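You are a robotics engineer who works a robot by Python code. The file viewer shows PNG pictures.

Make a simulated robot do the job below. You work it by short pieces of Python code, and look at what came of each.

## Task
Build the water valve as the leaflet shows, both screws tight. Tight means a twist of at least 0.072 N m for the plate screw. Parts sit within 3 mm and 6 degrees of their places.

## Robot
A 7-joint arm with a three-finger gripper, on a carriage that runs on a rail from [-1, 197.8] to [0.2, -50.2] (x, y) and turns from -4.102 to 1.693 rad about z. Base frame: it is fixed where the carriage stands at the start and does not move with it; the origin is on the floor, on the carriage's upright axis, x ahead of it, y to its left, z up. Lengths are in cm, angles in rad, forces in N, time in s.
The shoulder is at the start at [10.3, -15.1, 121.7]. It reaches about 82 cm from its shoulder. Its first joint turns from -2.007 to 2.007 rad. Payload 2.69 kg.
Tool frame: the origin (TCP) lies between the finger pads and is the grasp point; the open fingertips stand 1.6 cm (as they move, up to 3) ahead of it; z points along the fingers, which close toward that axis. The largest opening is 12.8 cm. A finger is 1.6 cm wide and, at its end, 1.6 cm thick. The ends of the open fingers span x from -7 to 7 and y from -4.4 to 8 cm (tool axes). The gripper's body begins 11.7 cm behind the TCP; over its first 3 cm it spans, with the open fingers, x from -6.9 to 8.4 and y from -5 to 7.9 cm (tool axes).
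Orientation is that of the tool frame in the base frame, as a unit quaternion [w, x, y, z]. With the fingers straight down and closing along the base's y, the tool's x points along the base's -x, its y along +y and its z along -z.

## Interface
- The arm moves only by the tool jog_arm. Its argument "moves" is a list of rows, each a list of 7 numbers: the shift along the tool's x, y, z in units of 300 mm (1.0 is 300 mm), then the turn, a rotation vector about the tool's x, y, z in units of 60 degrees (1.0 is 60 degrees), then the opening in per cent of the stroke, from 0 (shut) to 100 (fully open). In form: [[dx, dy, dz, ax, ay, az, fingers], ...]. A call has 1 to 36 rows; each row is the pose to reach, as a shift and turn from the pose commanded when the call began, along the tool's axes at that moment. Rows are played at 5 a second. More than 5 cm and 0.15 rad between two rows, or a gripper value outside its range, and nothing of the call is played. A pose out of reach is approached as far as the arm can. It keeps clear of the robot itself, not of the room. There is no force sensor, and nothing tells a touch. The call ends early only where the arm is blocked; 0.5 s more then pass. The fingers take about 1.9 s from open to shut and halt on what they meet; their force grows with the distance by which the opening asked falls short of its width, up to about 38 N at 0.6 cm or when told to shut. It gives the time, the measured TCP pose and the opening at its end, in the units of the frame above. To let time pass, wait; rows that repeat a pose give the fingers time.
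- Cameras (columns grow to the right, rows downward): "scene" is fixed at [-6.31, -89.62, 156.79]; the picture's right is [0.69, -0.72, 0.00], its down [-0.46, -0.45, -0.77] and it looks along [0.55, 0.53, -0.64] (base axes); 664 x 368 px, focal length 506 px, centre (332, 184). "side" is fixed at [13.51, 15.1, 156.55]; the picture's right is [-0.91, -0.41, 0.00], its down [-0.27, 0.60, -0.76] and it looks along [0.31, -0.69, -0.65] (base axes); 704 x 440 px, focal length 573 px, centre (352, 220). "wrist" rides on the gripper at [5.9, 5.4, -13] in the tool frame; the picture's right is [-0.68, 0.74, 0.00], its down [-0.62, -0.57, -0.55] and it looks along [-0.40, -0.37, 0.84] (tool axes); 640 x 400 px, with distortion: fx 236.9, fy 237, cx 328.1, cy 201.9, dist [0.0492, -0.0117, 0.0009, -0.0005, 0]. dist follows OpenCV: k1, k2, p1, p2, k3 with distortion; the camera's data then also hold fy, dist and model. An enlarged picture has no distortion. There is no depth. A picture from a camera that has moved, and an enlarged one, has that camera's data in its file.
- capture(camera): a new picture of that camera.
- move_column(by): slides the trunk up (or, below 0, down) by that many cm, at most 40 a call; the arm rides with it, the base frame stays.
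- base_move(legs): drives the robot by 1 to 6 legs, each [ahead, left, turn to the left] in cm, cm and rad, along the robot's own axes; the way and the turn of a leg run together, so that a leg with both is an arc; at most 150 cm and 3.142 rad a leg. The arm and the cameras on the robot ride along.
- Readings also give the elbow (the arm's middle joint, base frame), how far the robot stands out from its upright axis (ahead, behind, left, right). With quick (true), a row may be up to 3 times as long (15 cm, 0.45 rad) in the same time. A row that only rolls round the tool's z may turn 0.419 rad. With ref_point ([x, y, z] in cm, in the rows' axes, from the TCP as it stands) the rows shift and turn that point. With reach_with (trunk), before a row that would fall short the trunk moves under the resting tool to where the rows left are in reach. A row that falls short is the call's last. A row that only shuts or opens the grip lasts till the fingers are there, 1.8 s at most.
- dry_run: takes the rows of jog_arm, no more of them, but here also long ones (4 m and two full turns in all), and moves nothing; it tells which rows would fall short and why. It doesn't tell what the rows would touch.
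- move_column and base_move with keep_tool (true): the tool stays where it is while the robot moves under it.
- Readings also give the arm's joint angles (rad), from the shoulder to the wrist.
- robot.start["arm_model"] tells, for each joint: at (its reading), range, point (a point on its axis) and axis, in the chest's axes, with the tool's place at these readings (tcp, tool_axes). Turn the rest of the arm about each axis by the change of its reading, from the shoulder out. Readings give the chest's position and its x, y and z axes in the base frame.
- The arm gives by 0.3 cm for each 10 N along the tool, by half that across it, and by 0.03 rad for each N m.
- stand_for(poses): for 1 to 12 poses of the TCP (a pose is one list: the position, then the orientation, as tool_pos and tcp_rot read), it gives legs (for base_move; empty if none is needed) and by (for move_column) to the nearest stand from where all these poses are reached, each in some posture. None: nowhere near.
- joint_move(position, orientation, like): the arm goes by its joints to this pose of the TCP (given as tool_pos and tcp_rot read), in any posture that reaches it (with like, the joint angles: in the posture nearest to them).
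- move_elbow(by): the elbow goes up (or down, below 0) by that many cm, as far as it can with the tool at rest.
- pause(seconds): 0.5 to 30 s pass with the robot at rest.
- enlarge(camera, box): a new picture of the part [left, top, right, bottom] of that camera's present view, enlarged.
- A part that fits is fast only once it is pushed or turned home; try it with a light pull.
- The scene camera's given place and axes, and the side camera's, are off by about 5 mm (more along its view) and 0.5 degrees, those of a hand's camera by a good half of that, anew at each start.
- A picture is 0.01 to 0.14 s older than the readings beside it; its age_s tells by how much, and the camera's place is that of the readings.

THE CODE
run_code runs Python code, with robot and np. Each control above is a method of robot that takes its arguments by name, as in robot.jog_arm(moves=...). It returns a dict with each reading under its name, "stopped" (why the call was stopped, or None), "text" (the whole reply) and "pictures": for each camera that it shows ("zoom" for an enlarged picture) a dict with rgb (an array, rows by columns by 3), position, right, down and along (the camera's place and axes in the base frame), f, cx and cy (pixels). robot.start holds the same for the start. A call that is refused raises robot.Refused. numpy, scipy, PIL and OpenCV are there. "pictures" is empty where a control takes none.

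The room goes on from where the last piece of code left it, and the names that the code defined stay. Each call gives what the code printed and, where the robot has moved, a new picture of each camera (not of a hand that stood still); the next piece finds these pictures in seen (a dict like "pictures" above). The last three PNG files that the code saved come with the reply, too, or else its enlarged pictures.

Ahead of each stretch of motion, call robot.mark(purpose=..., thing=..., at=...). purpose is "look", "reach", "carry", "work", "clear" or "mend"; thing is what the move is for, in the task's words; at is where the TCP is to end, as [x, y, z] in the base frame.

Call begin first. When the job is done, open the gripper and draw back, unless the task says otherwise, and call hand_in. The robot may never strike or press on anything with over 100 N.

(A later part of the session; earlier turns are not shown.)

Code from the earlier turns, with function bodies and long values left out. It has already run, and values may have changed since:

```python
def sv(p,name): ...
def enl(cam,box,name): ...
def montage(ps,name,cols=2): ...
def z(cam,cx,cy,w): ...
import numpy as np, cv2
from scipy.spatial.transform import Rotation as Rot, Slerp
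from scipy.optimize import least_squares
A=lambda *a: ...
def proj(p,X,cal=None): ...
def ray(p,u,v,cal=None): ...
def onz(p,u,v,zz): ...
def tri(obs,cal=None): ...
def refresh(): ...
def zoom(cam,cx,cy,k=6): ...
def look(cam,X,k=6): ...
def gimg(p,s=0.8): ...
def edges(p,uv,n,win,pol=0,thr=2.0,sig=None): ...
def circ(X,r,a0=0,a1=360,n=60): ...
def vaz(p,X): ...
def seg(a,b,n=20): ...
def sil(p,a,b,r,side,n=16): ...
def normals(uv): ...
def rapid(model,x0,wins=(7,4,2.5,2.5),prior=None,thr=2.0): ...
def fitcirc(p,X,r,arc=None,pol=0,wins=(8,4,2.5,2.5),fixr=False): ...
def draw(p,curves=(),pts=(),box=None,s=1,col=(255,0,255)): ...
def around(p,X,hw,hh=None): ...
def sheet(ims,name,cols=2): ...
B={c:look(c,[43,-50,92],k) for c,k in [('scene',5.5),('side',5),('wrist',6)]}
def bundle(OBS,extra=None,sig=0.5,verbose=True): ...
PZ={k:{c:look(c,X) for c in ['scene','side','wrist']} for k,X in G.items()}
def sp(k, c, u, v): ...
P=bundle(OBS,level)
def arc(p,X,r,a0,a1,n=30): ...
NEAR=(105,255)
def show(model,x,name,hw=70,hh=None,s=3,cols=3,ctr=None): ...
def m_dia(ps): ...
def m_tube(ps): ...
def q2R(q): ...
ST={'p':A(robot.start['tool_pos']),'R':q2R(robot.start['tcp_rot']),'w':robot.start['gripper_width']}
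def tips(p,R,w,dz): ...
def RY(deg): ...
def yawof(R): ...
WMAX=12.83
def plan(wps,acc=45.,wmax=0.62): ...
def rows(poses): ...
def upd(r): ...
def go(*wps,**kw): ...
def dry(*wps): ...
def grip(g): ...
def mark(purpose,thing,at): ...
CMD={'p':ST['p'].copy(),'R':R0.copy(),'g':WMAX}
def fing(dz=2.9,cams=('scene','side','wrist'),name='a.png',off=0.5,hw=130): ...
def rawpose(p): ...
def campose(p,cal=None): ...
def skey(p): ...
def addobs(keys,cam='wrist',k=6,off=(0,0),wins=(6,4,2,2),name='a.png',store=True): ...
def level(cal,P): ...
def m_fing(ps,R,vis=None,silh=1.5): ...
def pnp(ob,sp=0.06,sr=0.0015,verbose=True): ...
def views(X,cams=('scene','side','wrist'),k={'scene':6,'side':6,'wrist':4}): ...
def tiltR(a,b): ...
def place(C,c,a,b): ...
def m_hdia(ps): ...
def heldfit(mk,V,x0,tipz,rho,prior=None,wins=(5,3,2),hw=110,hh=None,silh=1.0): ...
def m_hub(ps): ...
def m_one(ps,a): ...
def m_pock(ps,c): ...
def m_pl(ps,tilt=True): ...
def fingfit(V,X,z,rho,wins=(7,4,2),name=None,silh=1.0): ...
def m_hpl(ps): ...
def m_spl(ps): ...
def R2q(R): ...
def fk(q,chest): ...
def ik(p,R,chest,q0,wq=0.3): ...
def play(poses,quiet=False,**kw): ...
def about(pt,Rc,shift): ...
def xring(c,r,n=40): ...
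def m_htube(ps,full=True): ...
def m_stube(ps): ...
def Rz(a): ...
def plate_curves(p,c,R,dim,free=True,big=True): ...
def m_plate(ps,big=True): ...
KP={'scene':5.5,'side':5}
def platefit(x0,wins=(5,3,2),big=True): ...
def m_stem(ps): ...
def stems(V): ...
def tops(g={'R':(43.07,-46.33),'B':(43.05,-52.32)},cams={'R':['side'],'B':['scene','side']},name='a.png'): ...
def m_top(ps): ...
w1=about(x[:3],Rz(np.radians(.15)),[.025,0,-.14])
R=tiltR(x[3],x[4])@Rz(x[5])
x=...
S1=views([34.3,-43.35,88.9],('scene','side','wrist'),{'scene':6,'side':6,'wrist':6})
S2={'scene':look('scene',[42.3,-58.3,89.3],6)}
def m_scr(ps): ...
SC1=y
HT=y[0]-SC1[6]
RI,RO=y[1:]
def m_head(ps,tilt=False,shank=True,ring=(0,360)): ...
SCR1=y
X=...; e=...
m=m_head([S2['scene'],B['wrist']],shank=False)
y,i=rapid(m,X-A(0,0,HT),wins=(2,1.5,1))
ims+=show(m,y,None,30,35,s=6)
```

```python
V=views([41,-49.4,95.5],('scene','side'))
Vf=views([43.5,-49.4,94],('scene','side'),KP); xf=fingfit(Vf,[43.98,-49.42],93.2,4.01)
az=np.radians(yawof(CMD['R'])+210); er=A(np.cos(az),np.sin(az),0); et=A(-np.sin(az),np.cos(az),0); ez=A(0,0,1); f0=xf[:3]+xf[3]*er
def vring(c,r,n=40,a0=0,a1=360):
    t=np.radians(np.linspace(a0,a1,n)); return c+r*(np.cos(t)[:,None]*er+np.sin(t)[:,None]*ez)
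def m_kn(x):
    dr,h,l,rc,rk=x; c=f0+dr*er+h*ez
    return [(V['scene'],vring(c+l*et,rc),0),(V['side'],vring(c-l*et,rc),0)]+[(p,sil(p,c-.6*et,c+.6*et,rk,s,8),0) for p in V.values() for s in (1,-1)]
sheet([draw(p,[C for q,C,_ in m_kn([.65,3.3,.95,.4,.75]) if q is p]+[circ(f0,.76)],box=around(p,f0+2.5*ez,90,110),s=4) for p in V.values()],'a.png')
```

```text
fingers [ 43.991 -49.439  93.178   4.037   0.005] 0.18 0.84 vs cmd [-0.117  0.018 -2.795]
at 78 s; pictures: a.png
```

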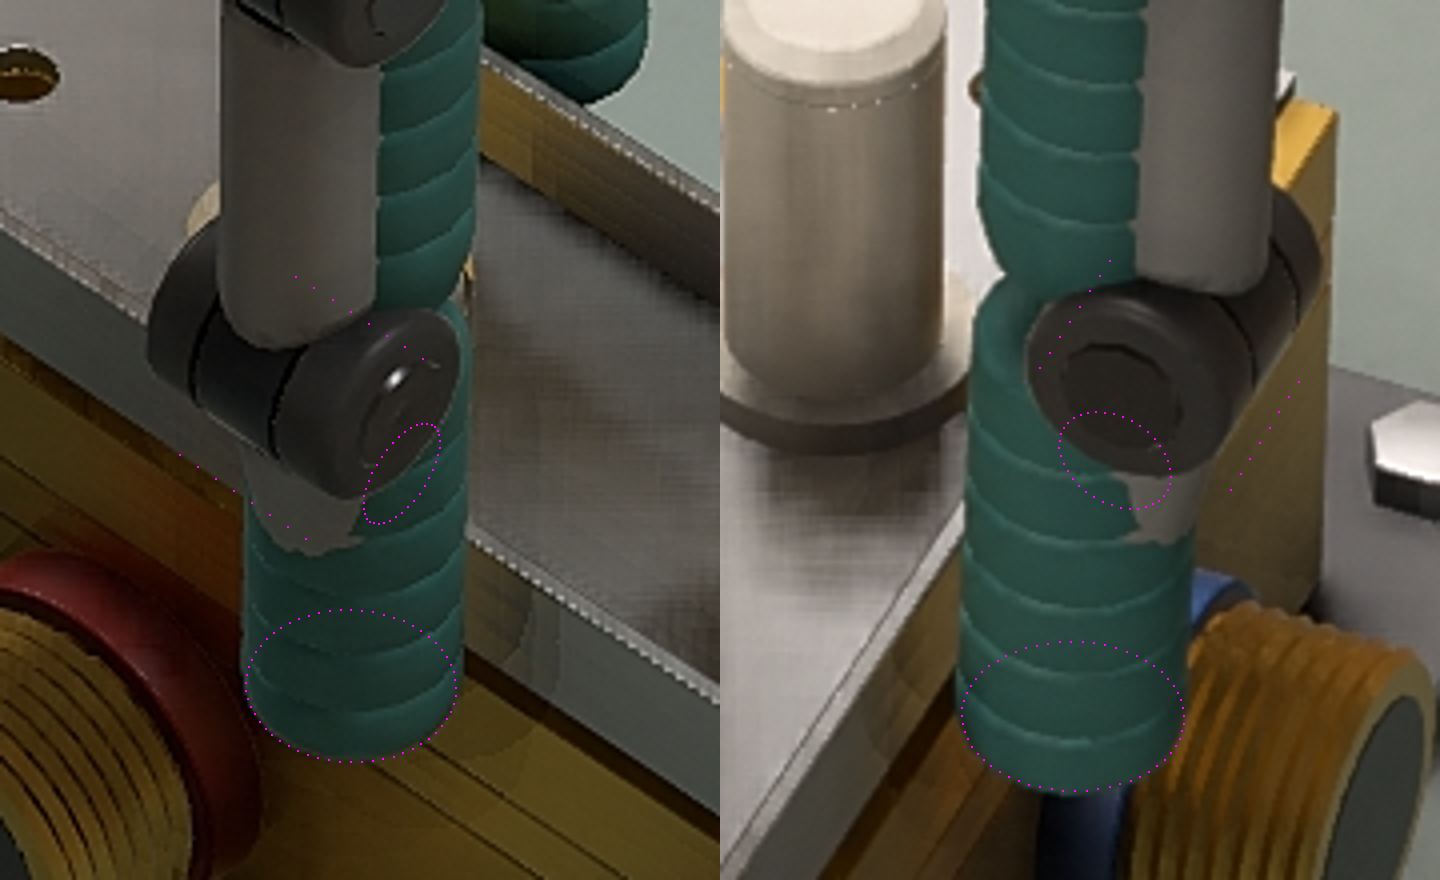

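```python
bs={c:[int(round(v)) for v in around(V[c],f0+2.5*ez,90,110)] for c in V}
uv={'scene':A(bs['scene'][:2])+A(403,418)/4,'side':A(bs['side'][:2])+A(1120-720,394)/4}
s=least_squares(lambda x:np.concatenate([proj(V['scene'],f0+x[0]*er+x[1]*ez+x[2]*et)-uv['scene'],proj(V['side'],f0+x[0]*er+x[1]*ez-x[2]*et)-uv['side']]),[.6,3.9,.95]); print(s.x,s.fun)
y,i=rapid(m_kn,[*s.x,.42,.76],wins=(3,2,1.5)); print(y,i['med'],i['inl'])
sheet([draw(p,[C for q,C,_ in m_kn(y) if q is p]+[circ(f0,.76)],box=around(p,f0+2.5*ez,90,110),s=3) for p in V.values()],'a.png')
```

```text
[0.678 3.891 0.958] [ 0.024 -0.35   0.111  0.314]
[0.715 3.959 1.033 0.442 0.709] 0.19 0.7
at 78 s; pictures: a.png
```

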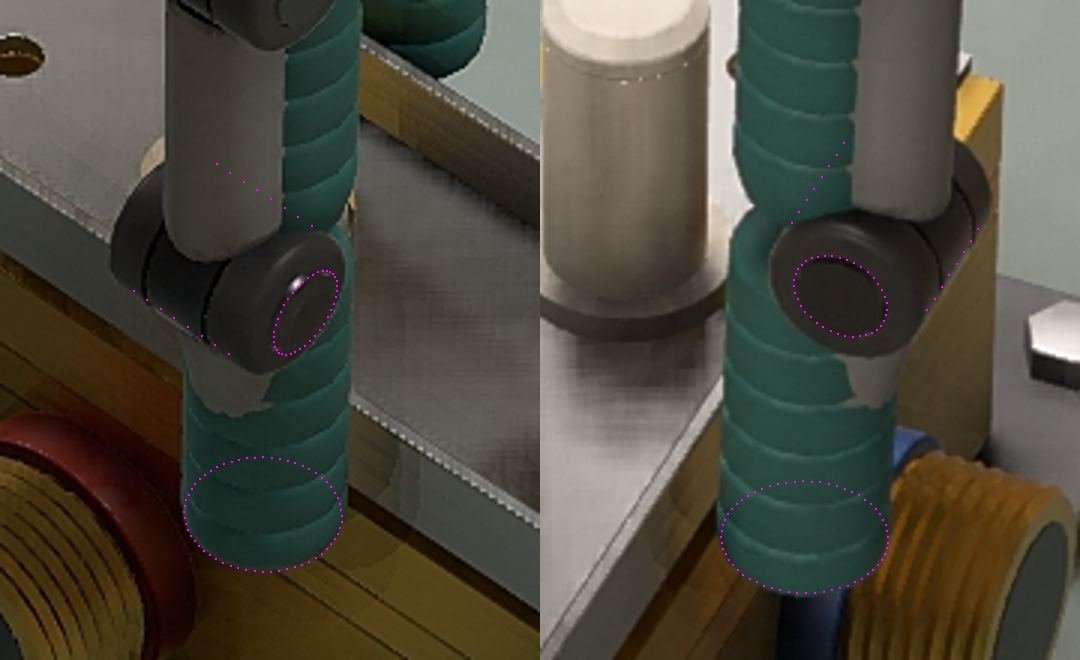

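```python
t=SCR1+A(.15,-.03,0)
mark('reach','first screw',[t[0],t[1],91.8])
c=CMD['p'].copy()
go(dict(p=c+A(0,0,3.8),v=8,b=.5),dict(p=c+A(0,0,5.8),R=RY(-22),b=1.5,v=10),dict(p=[t[0],t[1],101],R=RY(45),g=1.7,b=4),dict(p=[t[0],t[1],92.85],R=RY(78),v=10),wmax=.7)
V=views(SCR1+A(0,0,.8),('scene','side')); xf=fingfit(V,SCR1,90.05,1.65,name='a.png',wins=(9,6,4,2))
print(ST['r']['text'])
```

```text
t 82.2 rows 17 cmd [ 34.525 -43.187  92.85 ] err [0.035 0.087 0.09 ] rot err [0.    0.    0.232] w 1.66 j [ 1.653 -1.148  0.801  2.002 -0.101  0.391 -1.965]
fingers [ 34.398 -43.118  90.131   1.651  -0.002] 0.17 0.93 vs cmd [-0.127  0.069 -2.719]
t: 82.2
tool_pos: [34.56, -43.1, 92.94]
tcp_rot: [0.0, -0.631, 0.776, 0.0]
gripper_width: 1.66
joint angles: [1.653, -1.148, 0.801, 2.002, -0.101, 0.391, -1.965]
elbow: [25.08, -37.9, 141.82]
joints allow a turn about the tool's z of: [4.887, -1.047]
trunk travel left (down, up): [-86.1, 12.9]
robot x, y, heading: [0.03, -11.17, 0.002]
stands out: [40.4, 21.8, 229.9, 60.2]
chest position: [0.07, -11.01, 124.35]
chest axes: [[1.0, 0.0, 0.0001], [0.0, 1.0, -0.0001], [-0.0001, 0.0001, 1.0]]
at 82 s; pictures: scene, wrist, side, a.png
```

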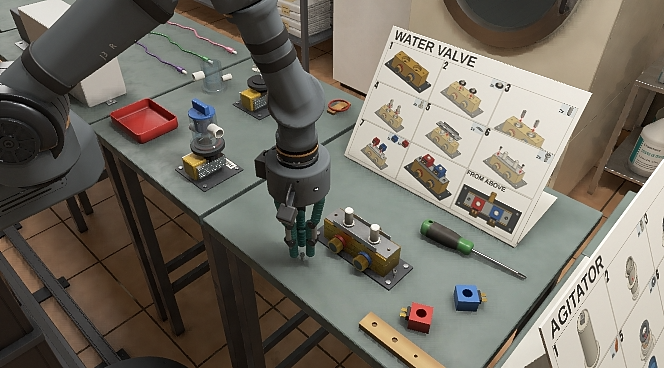

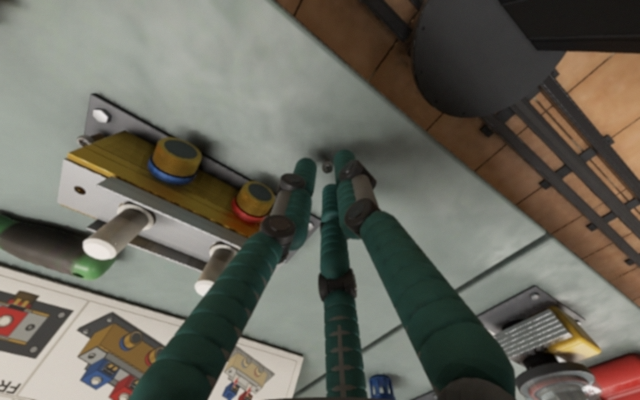

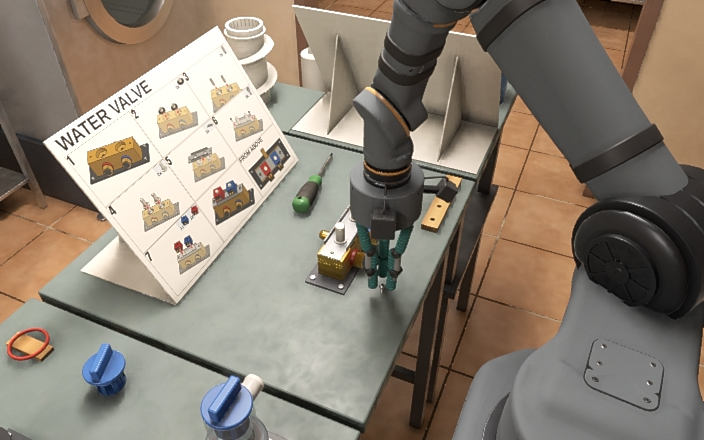

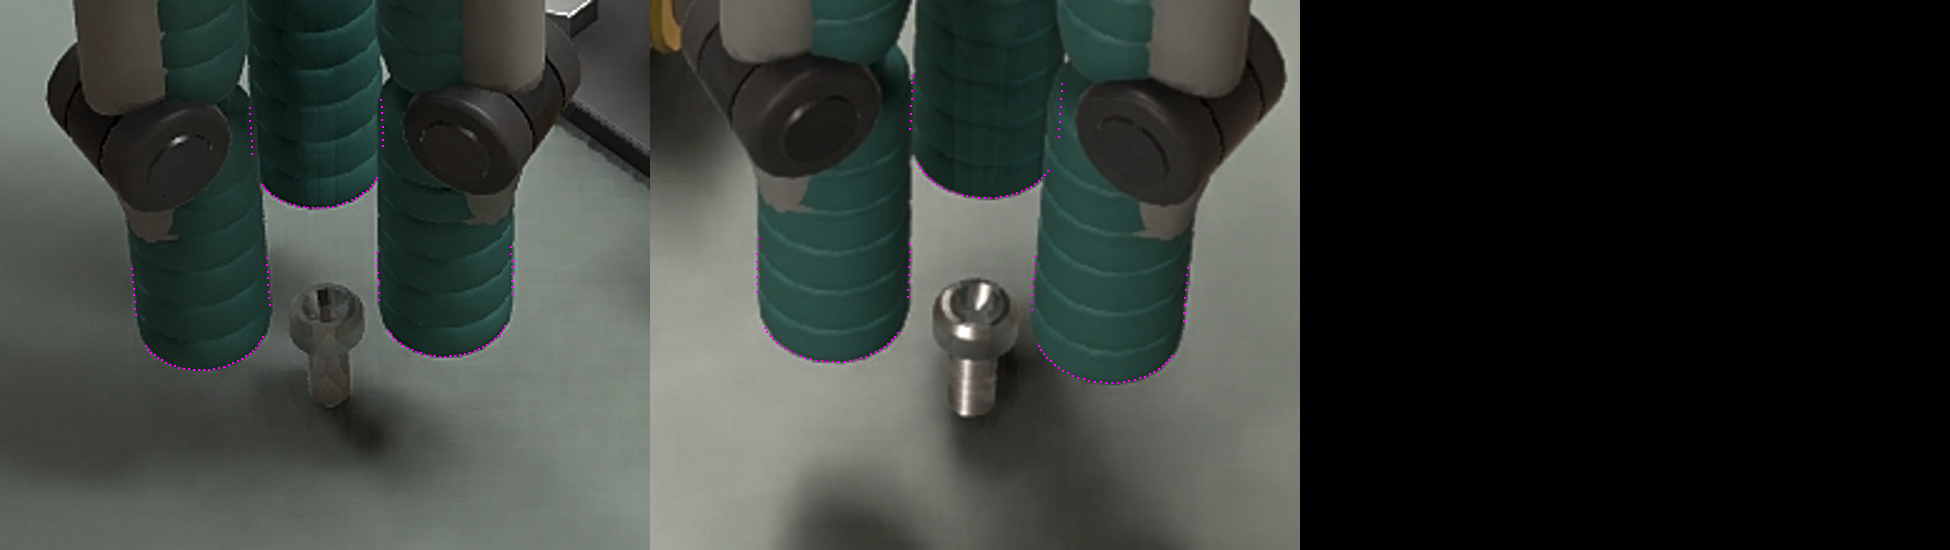

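```python
d=SCR1-xf[:3]
go(dict(p=CMD['p']+A(d[0],d[1],-1.19),g=1.35,v=3))
V=views(SCR1,('scene','side')); xf=fingfit(V,SCR1,88.97,1.48,name='a.png',wins=(6,4,2))
d=SCR1-xf[:3]; print(d)
if np.hypot(*d[:2])<0.07:
    play([(CMD['p'],CMD['R'],g) for g in (0.95,0.55)])
    V=views(SCR1,('scene','side'))
    x,xf=heldfit(lambda ps:m_head(ps,ring=(0,360)),V,[*SCR1,0,0],89.03,1.22,prior=[1,1,1,.1,.1],hw=70,hh=70,wins=(3,2,1.5))
```

```text
t 83.1 rows 3 cmd [ 34.502 -43.226  91.66 ] err [ 0.028 -0.004  0.   ] rot err [0.017 0.161 0.232] w 1.32 j [ 1.653 -1.145  0.841  1.993 -0.094  0.36  -1.96 ]
fingers [ 34.403 -43.185  88.929   1.453  -0.001] 0.24 0.81 vs cmd [-0.099  0.04  -2.731]
[-0.028  0.028  0.114]
t 84.0 rows 2 cmd [ 34.502 -43.226  91.66 ] err [0.008 0.016 0.01 ] rot err [0.017 0.161 0.232] w 0.86 j [ 1.653 -1.147  0.84   1.995 -0.094  0.358 -1.958]
part [ 34.392 -43.154  89.063] tilt [1.772 1.81 ] [] 0.44 0.64
fingers [ 34.384 -43.168  88.995   1.216   0.   ] 0.2 0.73 vs cmd [-0.118  0.058 -2.665]
at 84 s; pictures: scene, wrist, side, a.png
```

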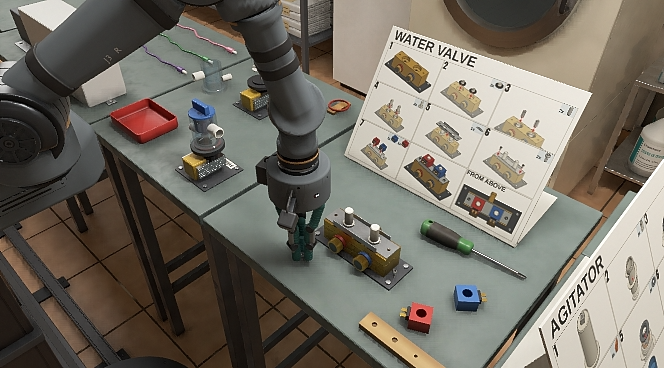

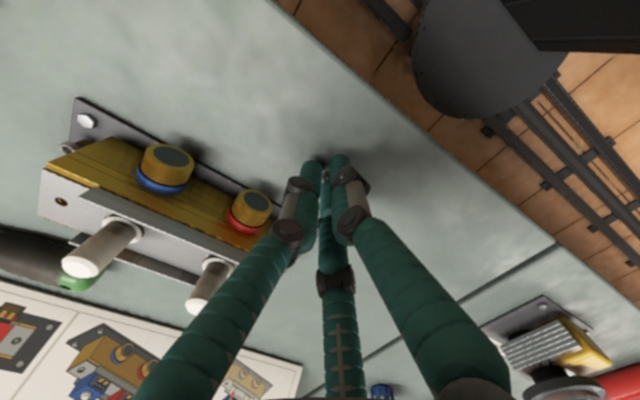

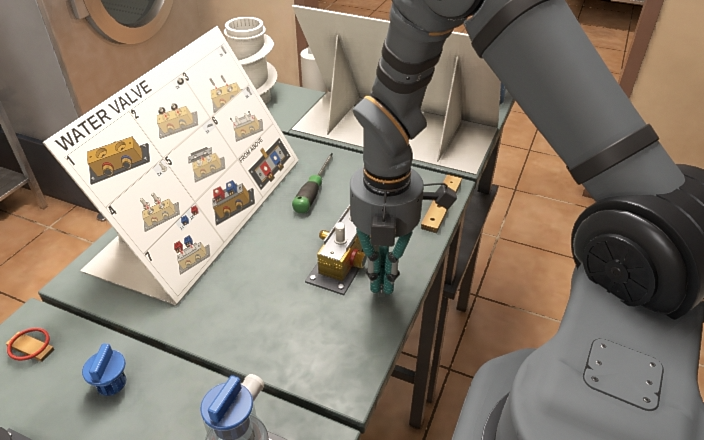

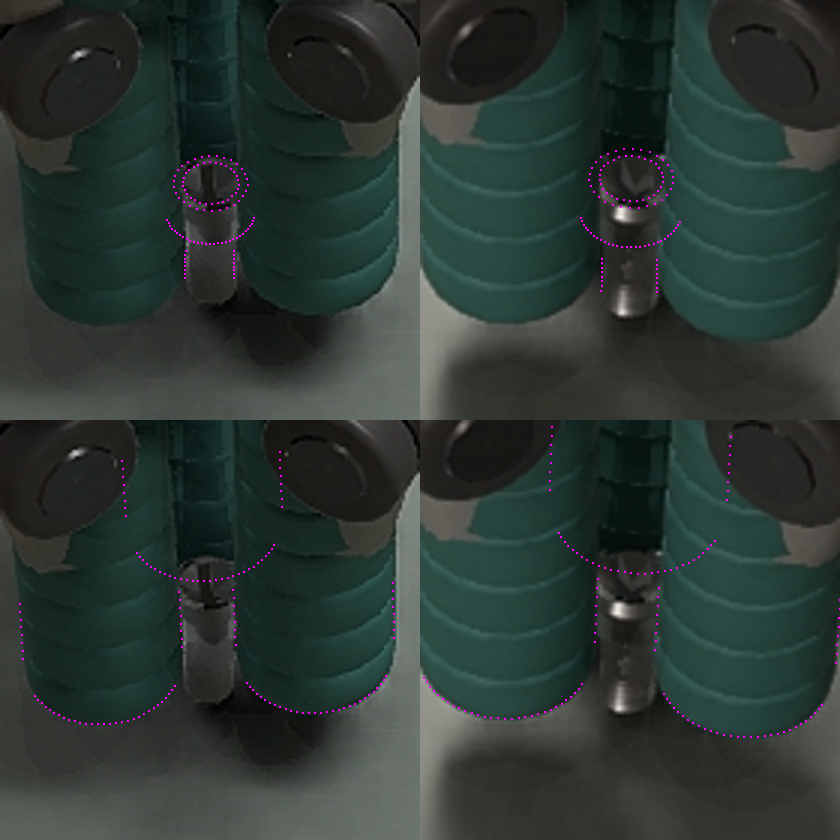

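```python
HR=A(43.03,-43.223,93.075); HB=A(43.065,-55.622,93.08)
t=HR+A(.13,-.04,.32+3.75)
mark('carry','first screw',t+A(0,0,-.8))
c=CMD['p'].copy()
go(dict(p=[c[0],c[1],t[2]+1.8],b=3.5),dict(p=t+A(0,0,1.8),b=1.6),dict(p=t,v=5))
V=views(HR+A(0,0,1),('scene','side'))
sheet([draw(p,[circ(HR,.303)],box=around(p,HR+A(0,0,1),60,60),s=5) for p in V.values()],'b.png')
xf=fingfit(V,HR,94.48,1.22,name='a.png')
```

```text
t 86.0 rows 8 cmd [ 43.16  -43.263  97.145] err [-0.04  -0.127 -0.005] rot err [0.034 0.322 0.071] w 0.86 j [ 1.422 -0.974  0.777  1.761 -0.183  0.705 -1.995]
fingers [ 43.015 -43.295  94.415   1.199  -0.005] 0.21 0.71 vs cmd [-0.145 -0.032 -2.73 ]
at 86 s; pictures: scene, wrist, side, b.png, a.png
```

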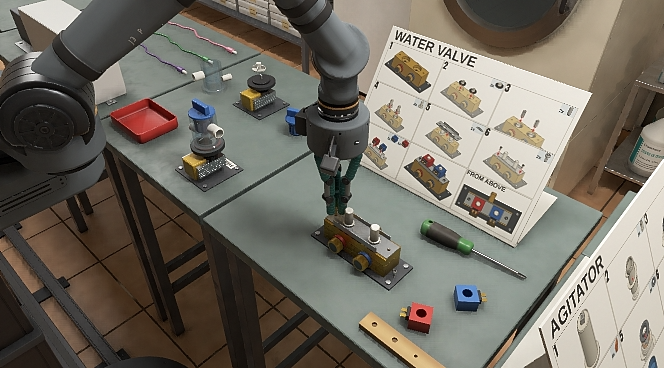

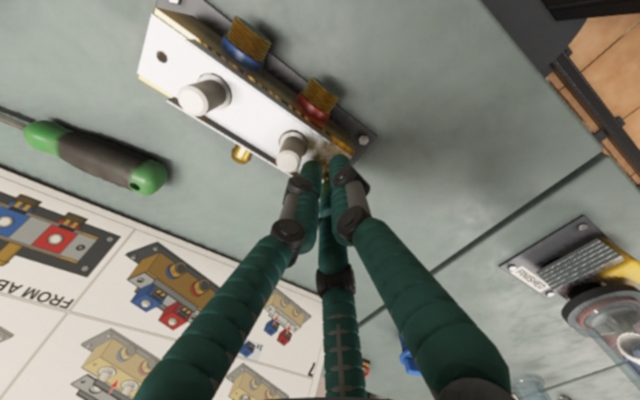

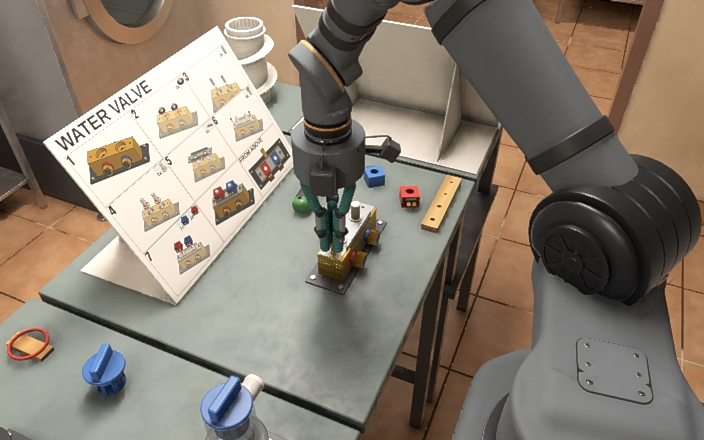

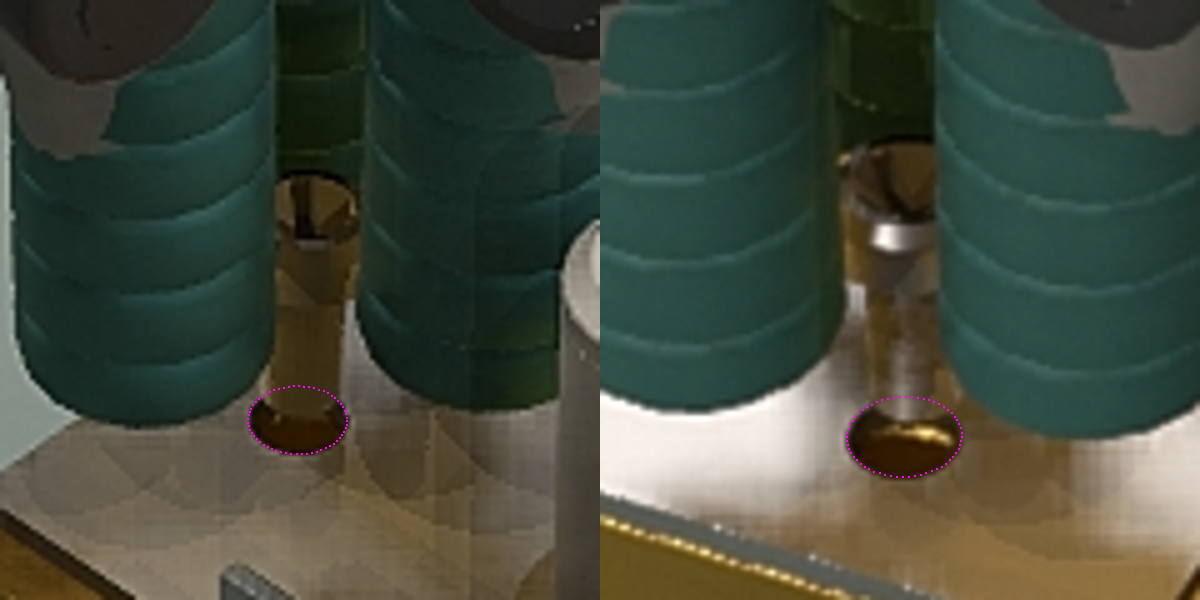

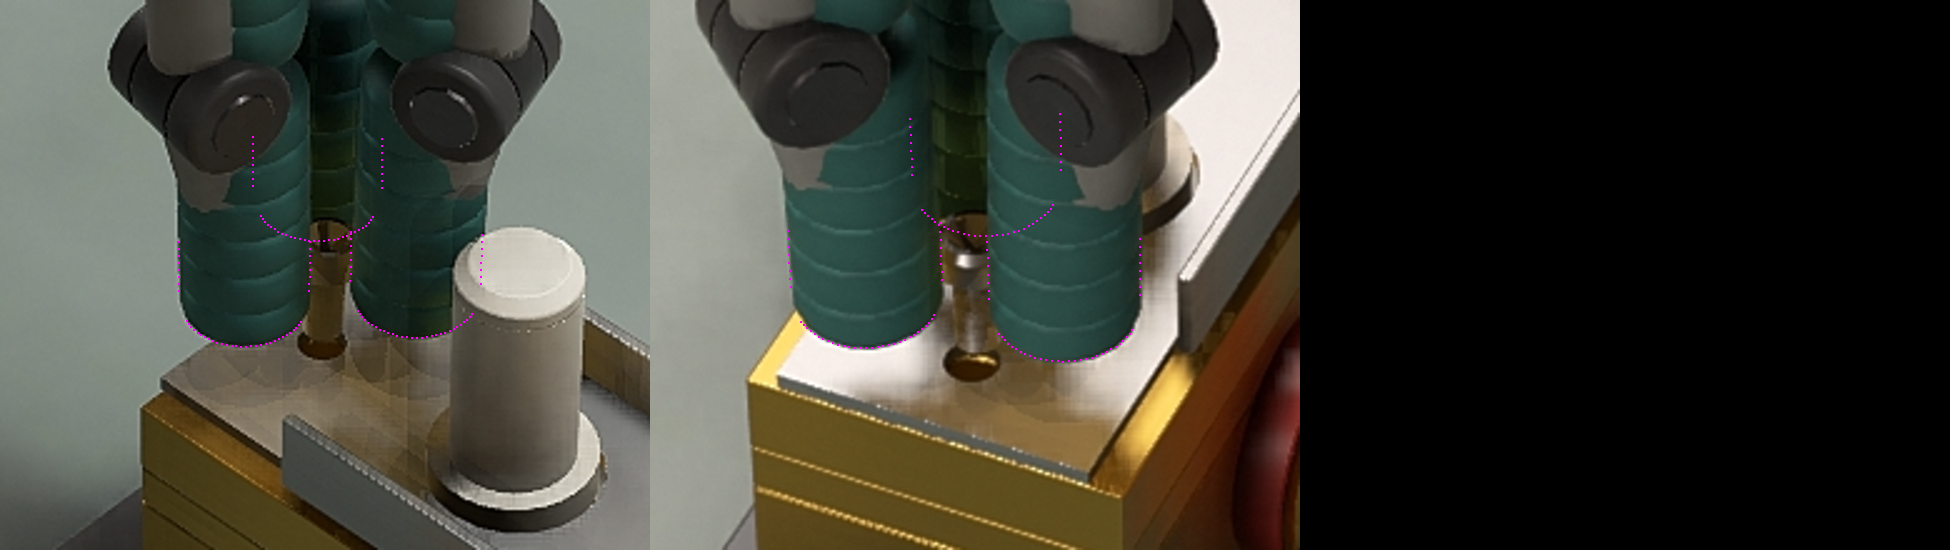

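```python
def m_shank(ps,z0,z1): return lambda x:[(p,sil(p,[x[0],x[1],z0],[x[0],x[1],z1],.243,s,10),0) for p in ps for s in (1,-1)]
m=m_shank(list(V.values()),93.45,93.85); y,i=rapid(m,HR[:2],wins=(3,2,1.5)); print(y,i['med'],i['inl'])
d=HR[:2]-y; assert np.hypot(*d)<.08
c=CMD['p']+A(d[0],d[1],0)
go(dict(p=c+A(0,0,-.12),v=.8,b=.06),dict(p=c+A(0,0,-.82),v=.8))
V=views(HR+A(0,0,.8),('scene','side'))
xf=fingfit(V,HR,93.7,1.2,name='a.png',wins=(8,5,3,2))
sheet([draw(p,[circ(HR,.303)],box=around(p,HR+A(0,0,.6),60,60),s=5) for p in V.values()],'b.png')
```

```text
[ 43.055 -43.226] 0.21 0.7
t 87.5 rows 6 cmd [ 43.135 -43.26   96.325] err [ 0.125 -0.02   0.145] rot err [0.106 0.233 0.071] w 0.86 j [ 1.424 -0.976  0.794  1.761 -0.178  0.682 -1.988]
fingers [ 43.035 -43.295  93.721   1.198  -0.004] 0.28 0.7 vs cmd [-0.1   -0.035 -2.604]
at 88 s; pictures: scene, wrist, side, a.png, b.png
```

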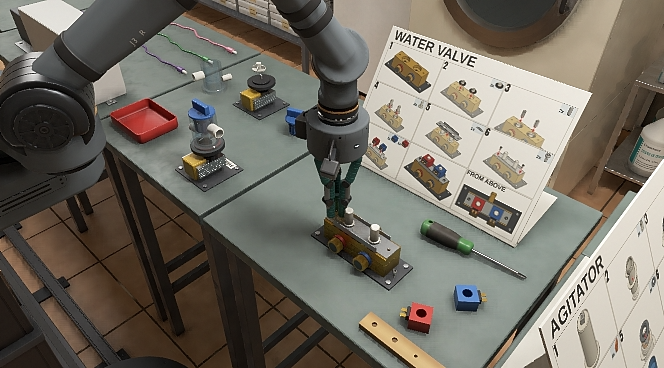

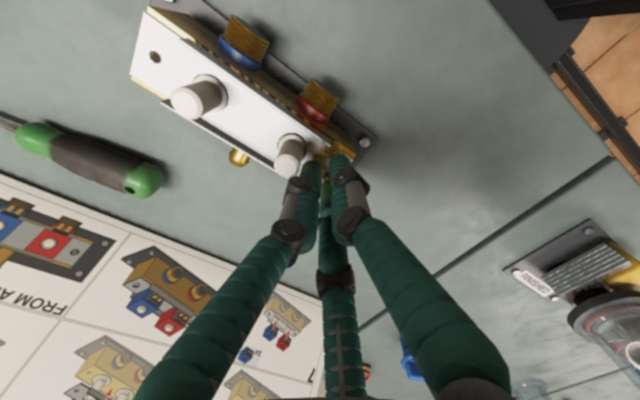

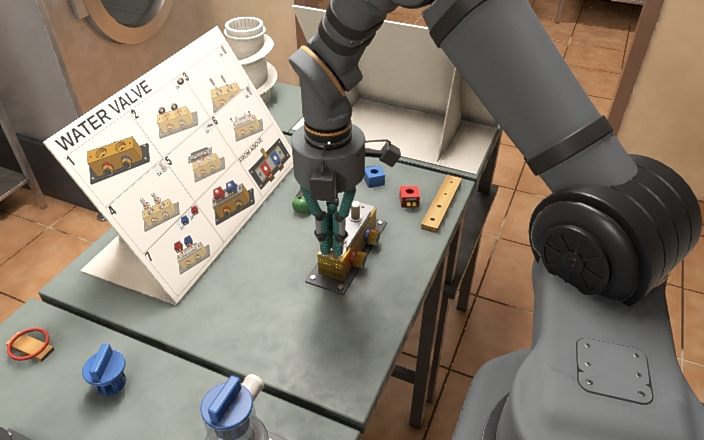

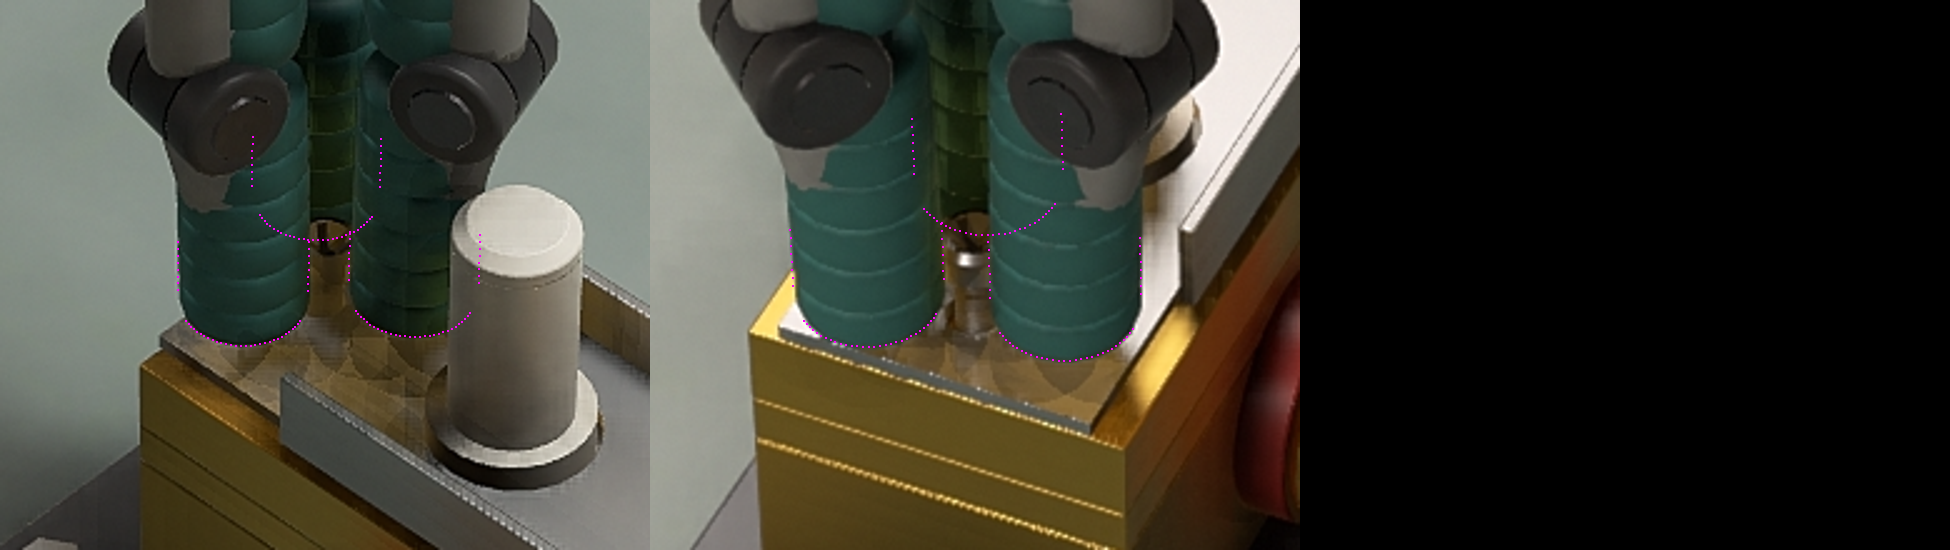

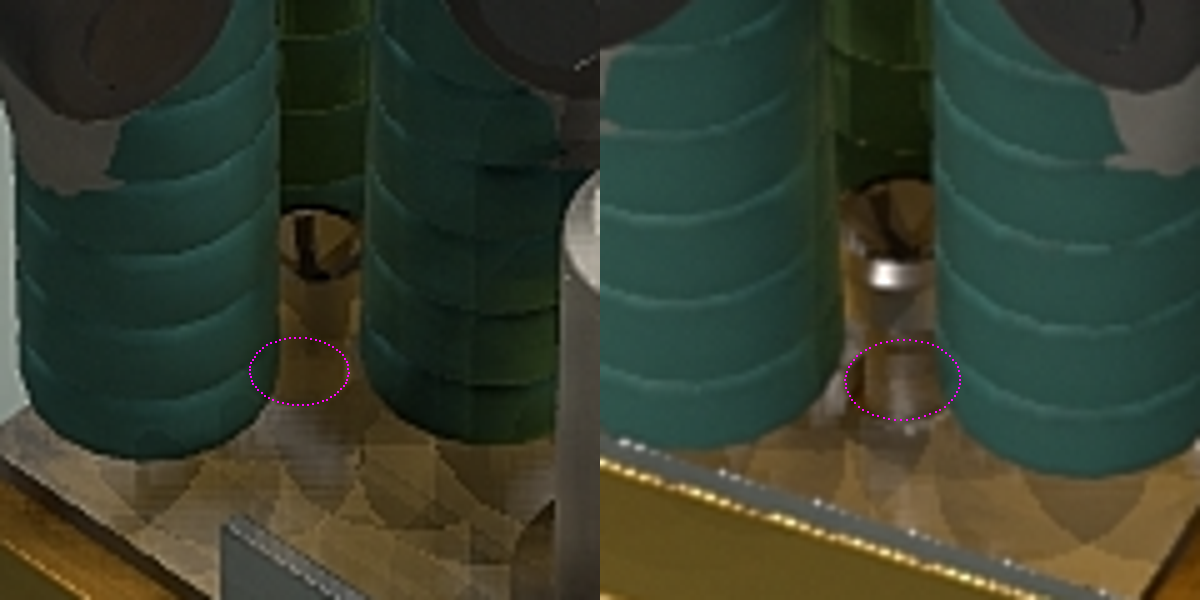

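```python
def twist(deg,shift=(0,0,0),g=None,step=.3):
    """clockwise from above for deg>0, about the vertical through the TCP"""
    tot=np.radians(abs(deg)); N=max(2,int(np.ceil(tot/step))+2); u=np.arange(1,N+1)/N; ra=min(.5,2./N)
    s=np.where(u<ra,u*u/(2*ra),np.where(u>1-ra,1-ra-(1-u)**2/(2*ra),u-ra/2))/(1-ra)
    return [(CMD['p']+A(shift)*k,Rz(-np.radians(deg)*k)@CMD['R'],CMD['g'] if g is None else g) for k in s]
mark('work','first screw',CMD['p']+A(0,0,-.3))
ps=twist(240,(0,.05,-.2))
try: play(ps)
except robot.Refused as e:
    print('refused',e); play([(CMD['p']+A(0,.05,-.2),CMD['R'],CMD['g'])]+[(CMD['p']+A(0,.05,-.2),R,g) for p,R,g in twist(240)])
V=views(HR+A(0,0,.8),('scene','side'))
xf=fingfit(V,HR,93.55,1.2,name='a.png',wins=(8,5,3,2))
sheet([draw(p,[circ(HR,.303)],box=around(p,HR+A(0,0,.6),60,60),s=5) for p in V.values()],'b.png')
```

```text
Traceback (most recent call last):
  File "code75", line 9, in <module>
    try: play(ps)
         ~~~~^^^^
  File "code35", line 8, in play
    if 'every row is in reach' not in d['text']: raise RuntimeError('dry run: '+d['text'])
                                                 ^^^^^^^^^^^^^^^^^^^^^^^^^^^^^^^^^^^^^^^^^
RuntimeError: dry run: would fall short: row 12, 13, 14, 15, 16 (row 12: joint 7 at its end (1 is at the shoulder); short by 0.1 cm and 1.955 rad; another posture of the arm reaches the last pose; with reach_with the robot looks for a place from which the rows are in reach)
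at 88 s; pictures: scene, wrist, side
```

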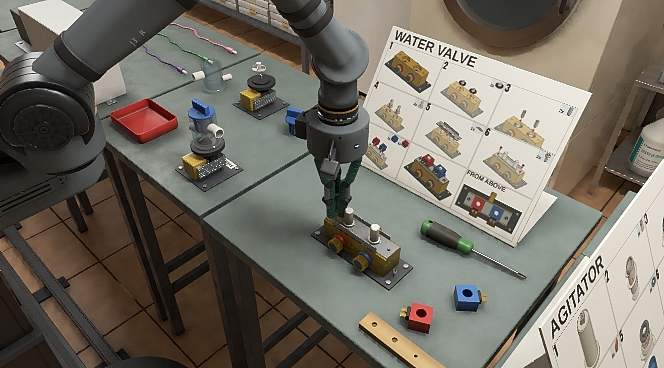

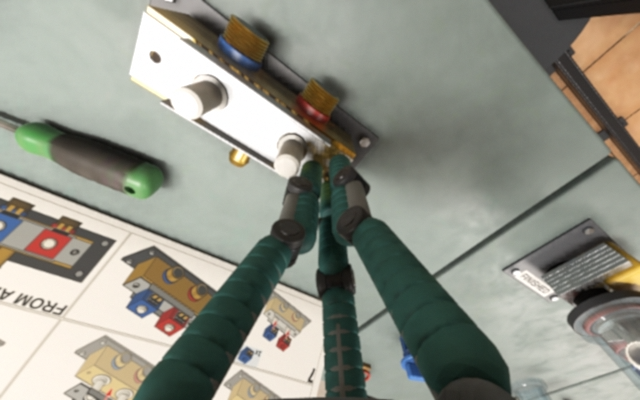

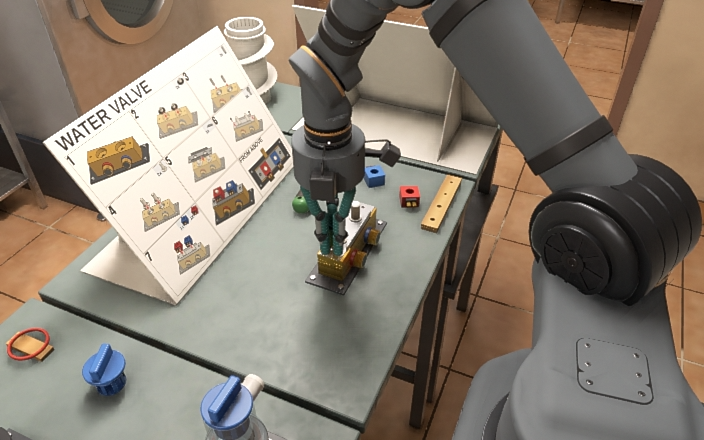

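```python
def rows(poses):
    out=[]; prev=np.zeros(3)
    for p,R,g in poses:
        rv=Rot.from_matrix(CMD['R'].T@R).as_rotvec(); a=np.linalg.norm(rv)
        if a>1e-9: rv=min([rv*(1+2*np.pi*k/a) for k in (-1,0,1)],key=lambda v:np.linalg.norm(v-prev))
        prev=rv; out.append([*map(float,CMD['R'].T@(p-CMD['p'])/30),*map(float,rv/(np.pi/3)),float(np.clip(100*g/WMAX,0,100))])
    return out
try: play(twist(240,(0,.05,-.2)))
except robot.Refused as e:
    print('refused',e); play([(CMD['p']+A(0,.05,-.2),CMD['R'],CMD['g'])]+[(CMD['p']+A(0,.05,-.2),R,g) for p,R,g in twist(240)])
V=views(HR+A(0,0,.8),('scene','side'))
xf=fingfit(V,HR,93.55,1.2,name='a.png',wins=(8,5,3,2))
sheet([draw(p,[circ(HR,.303)],box=around(p,HR+A(0,0,.6),60,60),s=5) for p in V.values()],'b.png')
```

```text
t 91.1 rows 16 cmd [ 43.135 -43.21   96.125] err [ 0.135 -0.03   0.065] rot err [0.34  0.054 0.19 ] w 0.86 j [ 1.306 -0.824  0.771  1.847 -0.15   0.611  2.183]
fingers [ 43.041 -43.229  93.385   1.203  -0.003] 0.19 0.74 vs cmd [-0.094 -0.019 -2.74 ]
at 91 s; pictures: scene, wrist, side, a.png, b.png
```

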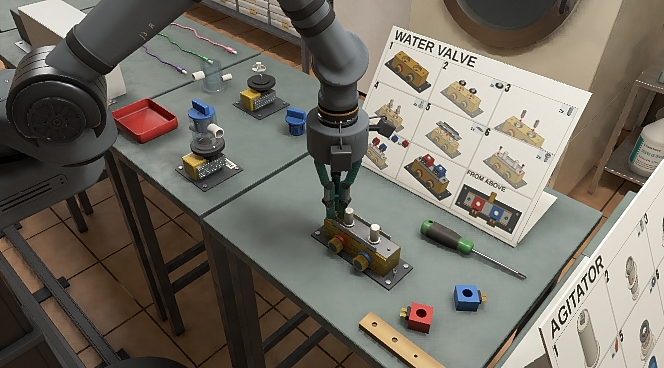

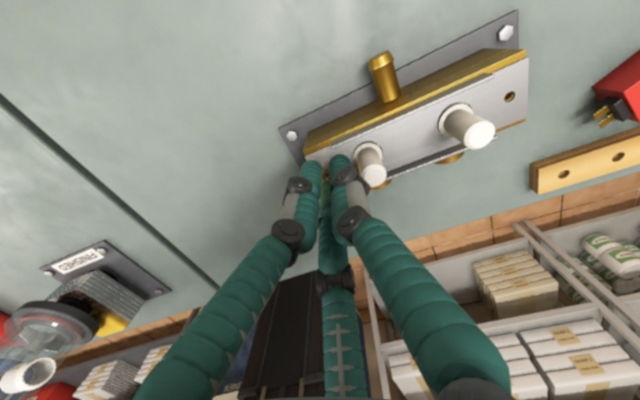

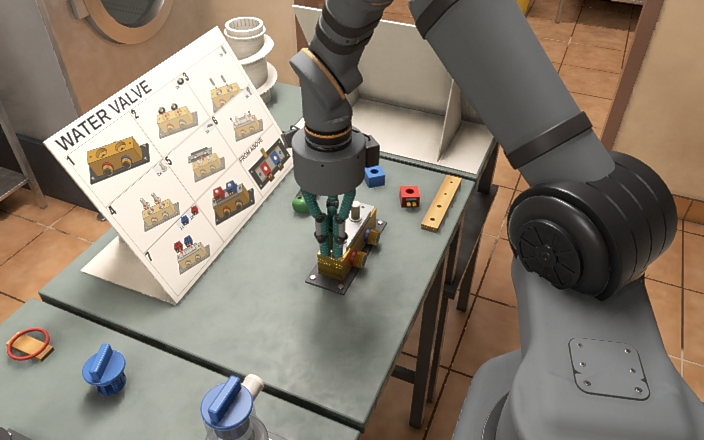

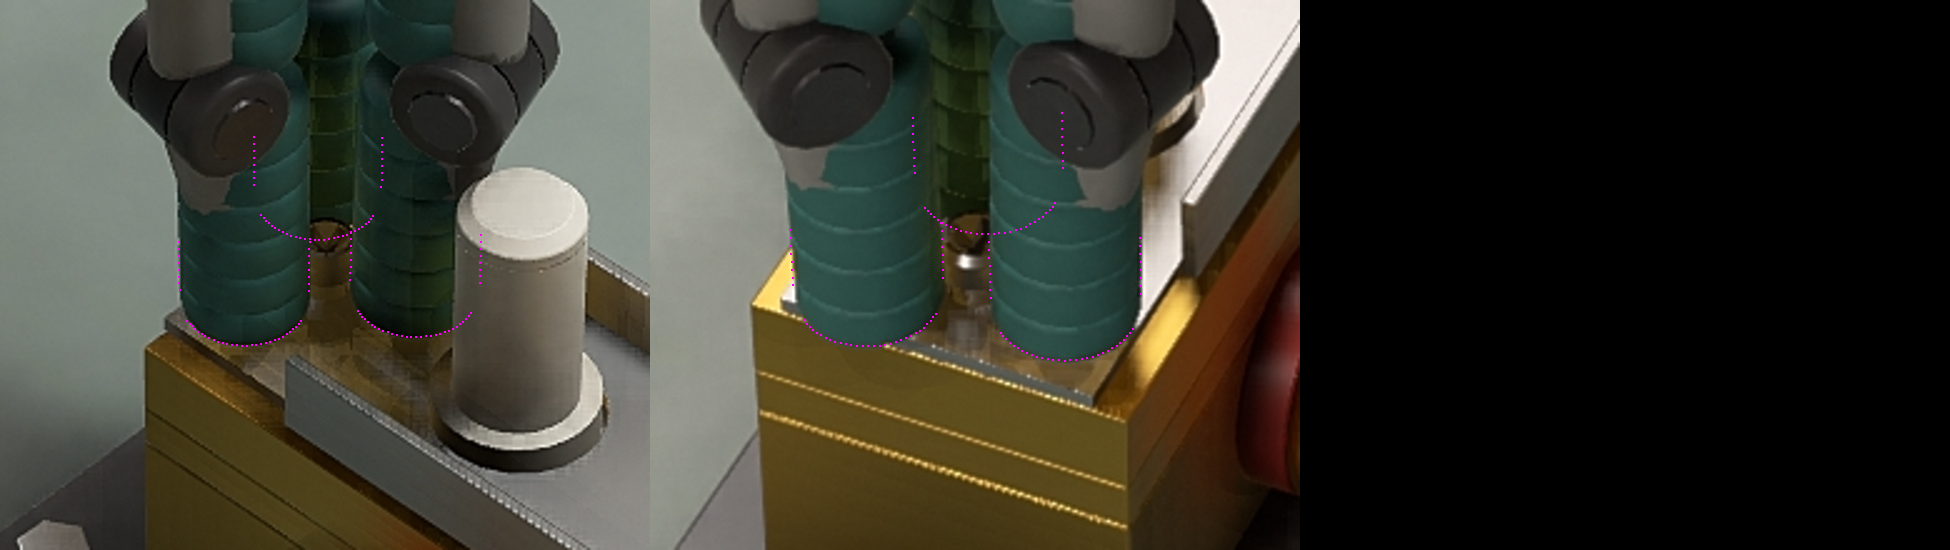

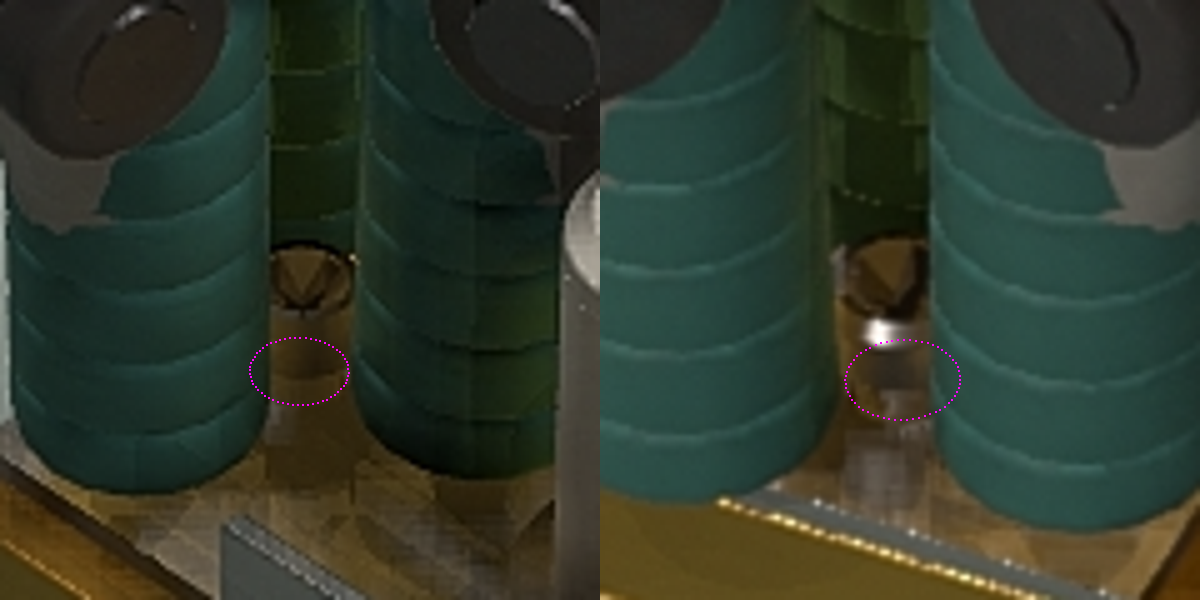

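```python
grip(1.3)
c=CMD['p'].copy()
ps=twist(-240,step=.36); n=len(ps)
lift=[(c+A(0,0,.45),CMD['R'],1.3),(c+A(0,0,.95),CMD['R'],1.3)]
play(lift+[(c+A(0,0,.95),R,g) for p,R,g in ps])
V=views(HR+A(0,0,.8),('scene','side')); V['wrist']=look('wrist',HR+A(0,0,.7),6)
xf=fingfit({c:V[c] for c in ['scene','side']},HR,94.3,1.43,wins=(8,5,3,2))
m=m_head([V['scene'],V['side']],shank=False); y,i=rapid(m,[HR[0],HR[1],93.35],wins=(5,3,2,1.5),prior=[.02,.02,1]); print('head underside',y,i['med'],i['inl'])
sheet(show(m,y,None,50,50,s=5)+[draw(V['wrist'],box=around(V['wrist'],HR+A(0,0,.7),85),s=3)],'b.png',3)
```

```text
t 91.6 rows 1 cmd [ 43.135 -43.21   96.125] err [ 0.055 -0.05   0.365] rot err [0.226 0.036 0.058] w 1.27 j [ 1.306 -0.824  0.77   1.845 -0.15   0.614  2.183]
t 95.2 rows 16 cmd [ 43.135 -43.21   97.075] err [0.055 0.02  0.155] rot err [-0.017 -0.161  0.232] w 1.27 j [ 1.414 -0.963  0.764  1.78  -0.178  0.691 -1.993]
fingers [ 43.023 -43.22   94.396   1.448  -0.002] 0.21 0.8 vs cmd [-0.112 -0.01  -2.679]
head underside [ 43.037 -43.224  93.431] 0.26 0.8
at 95 s; pictures: scene, wrist, side, b.png
```

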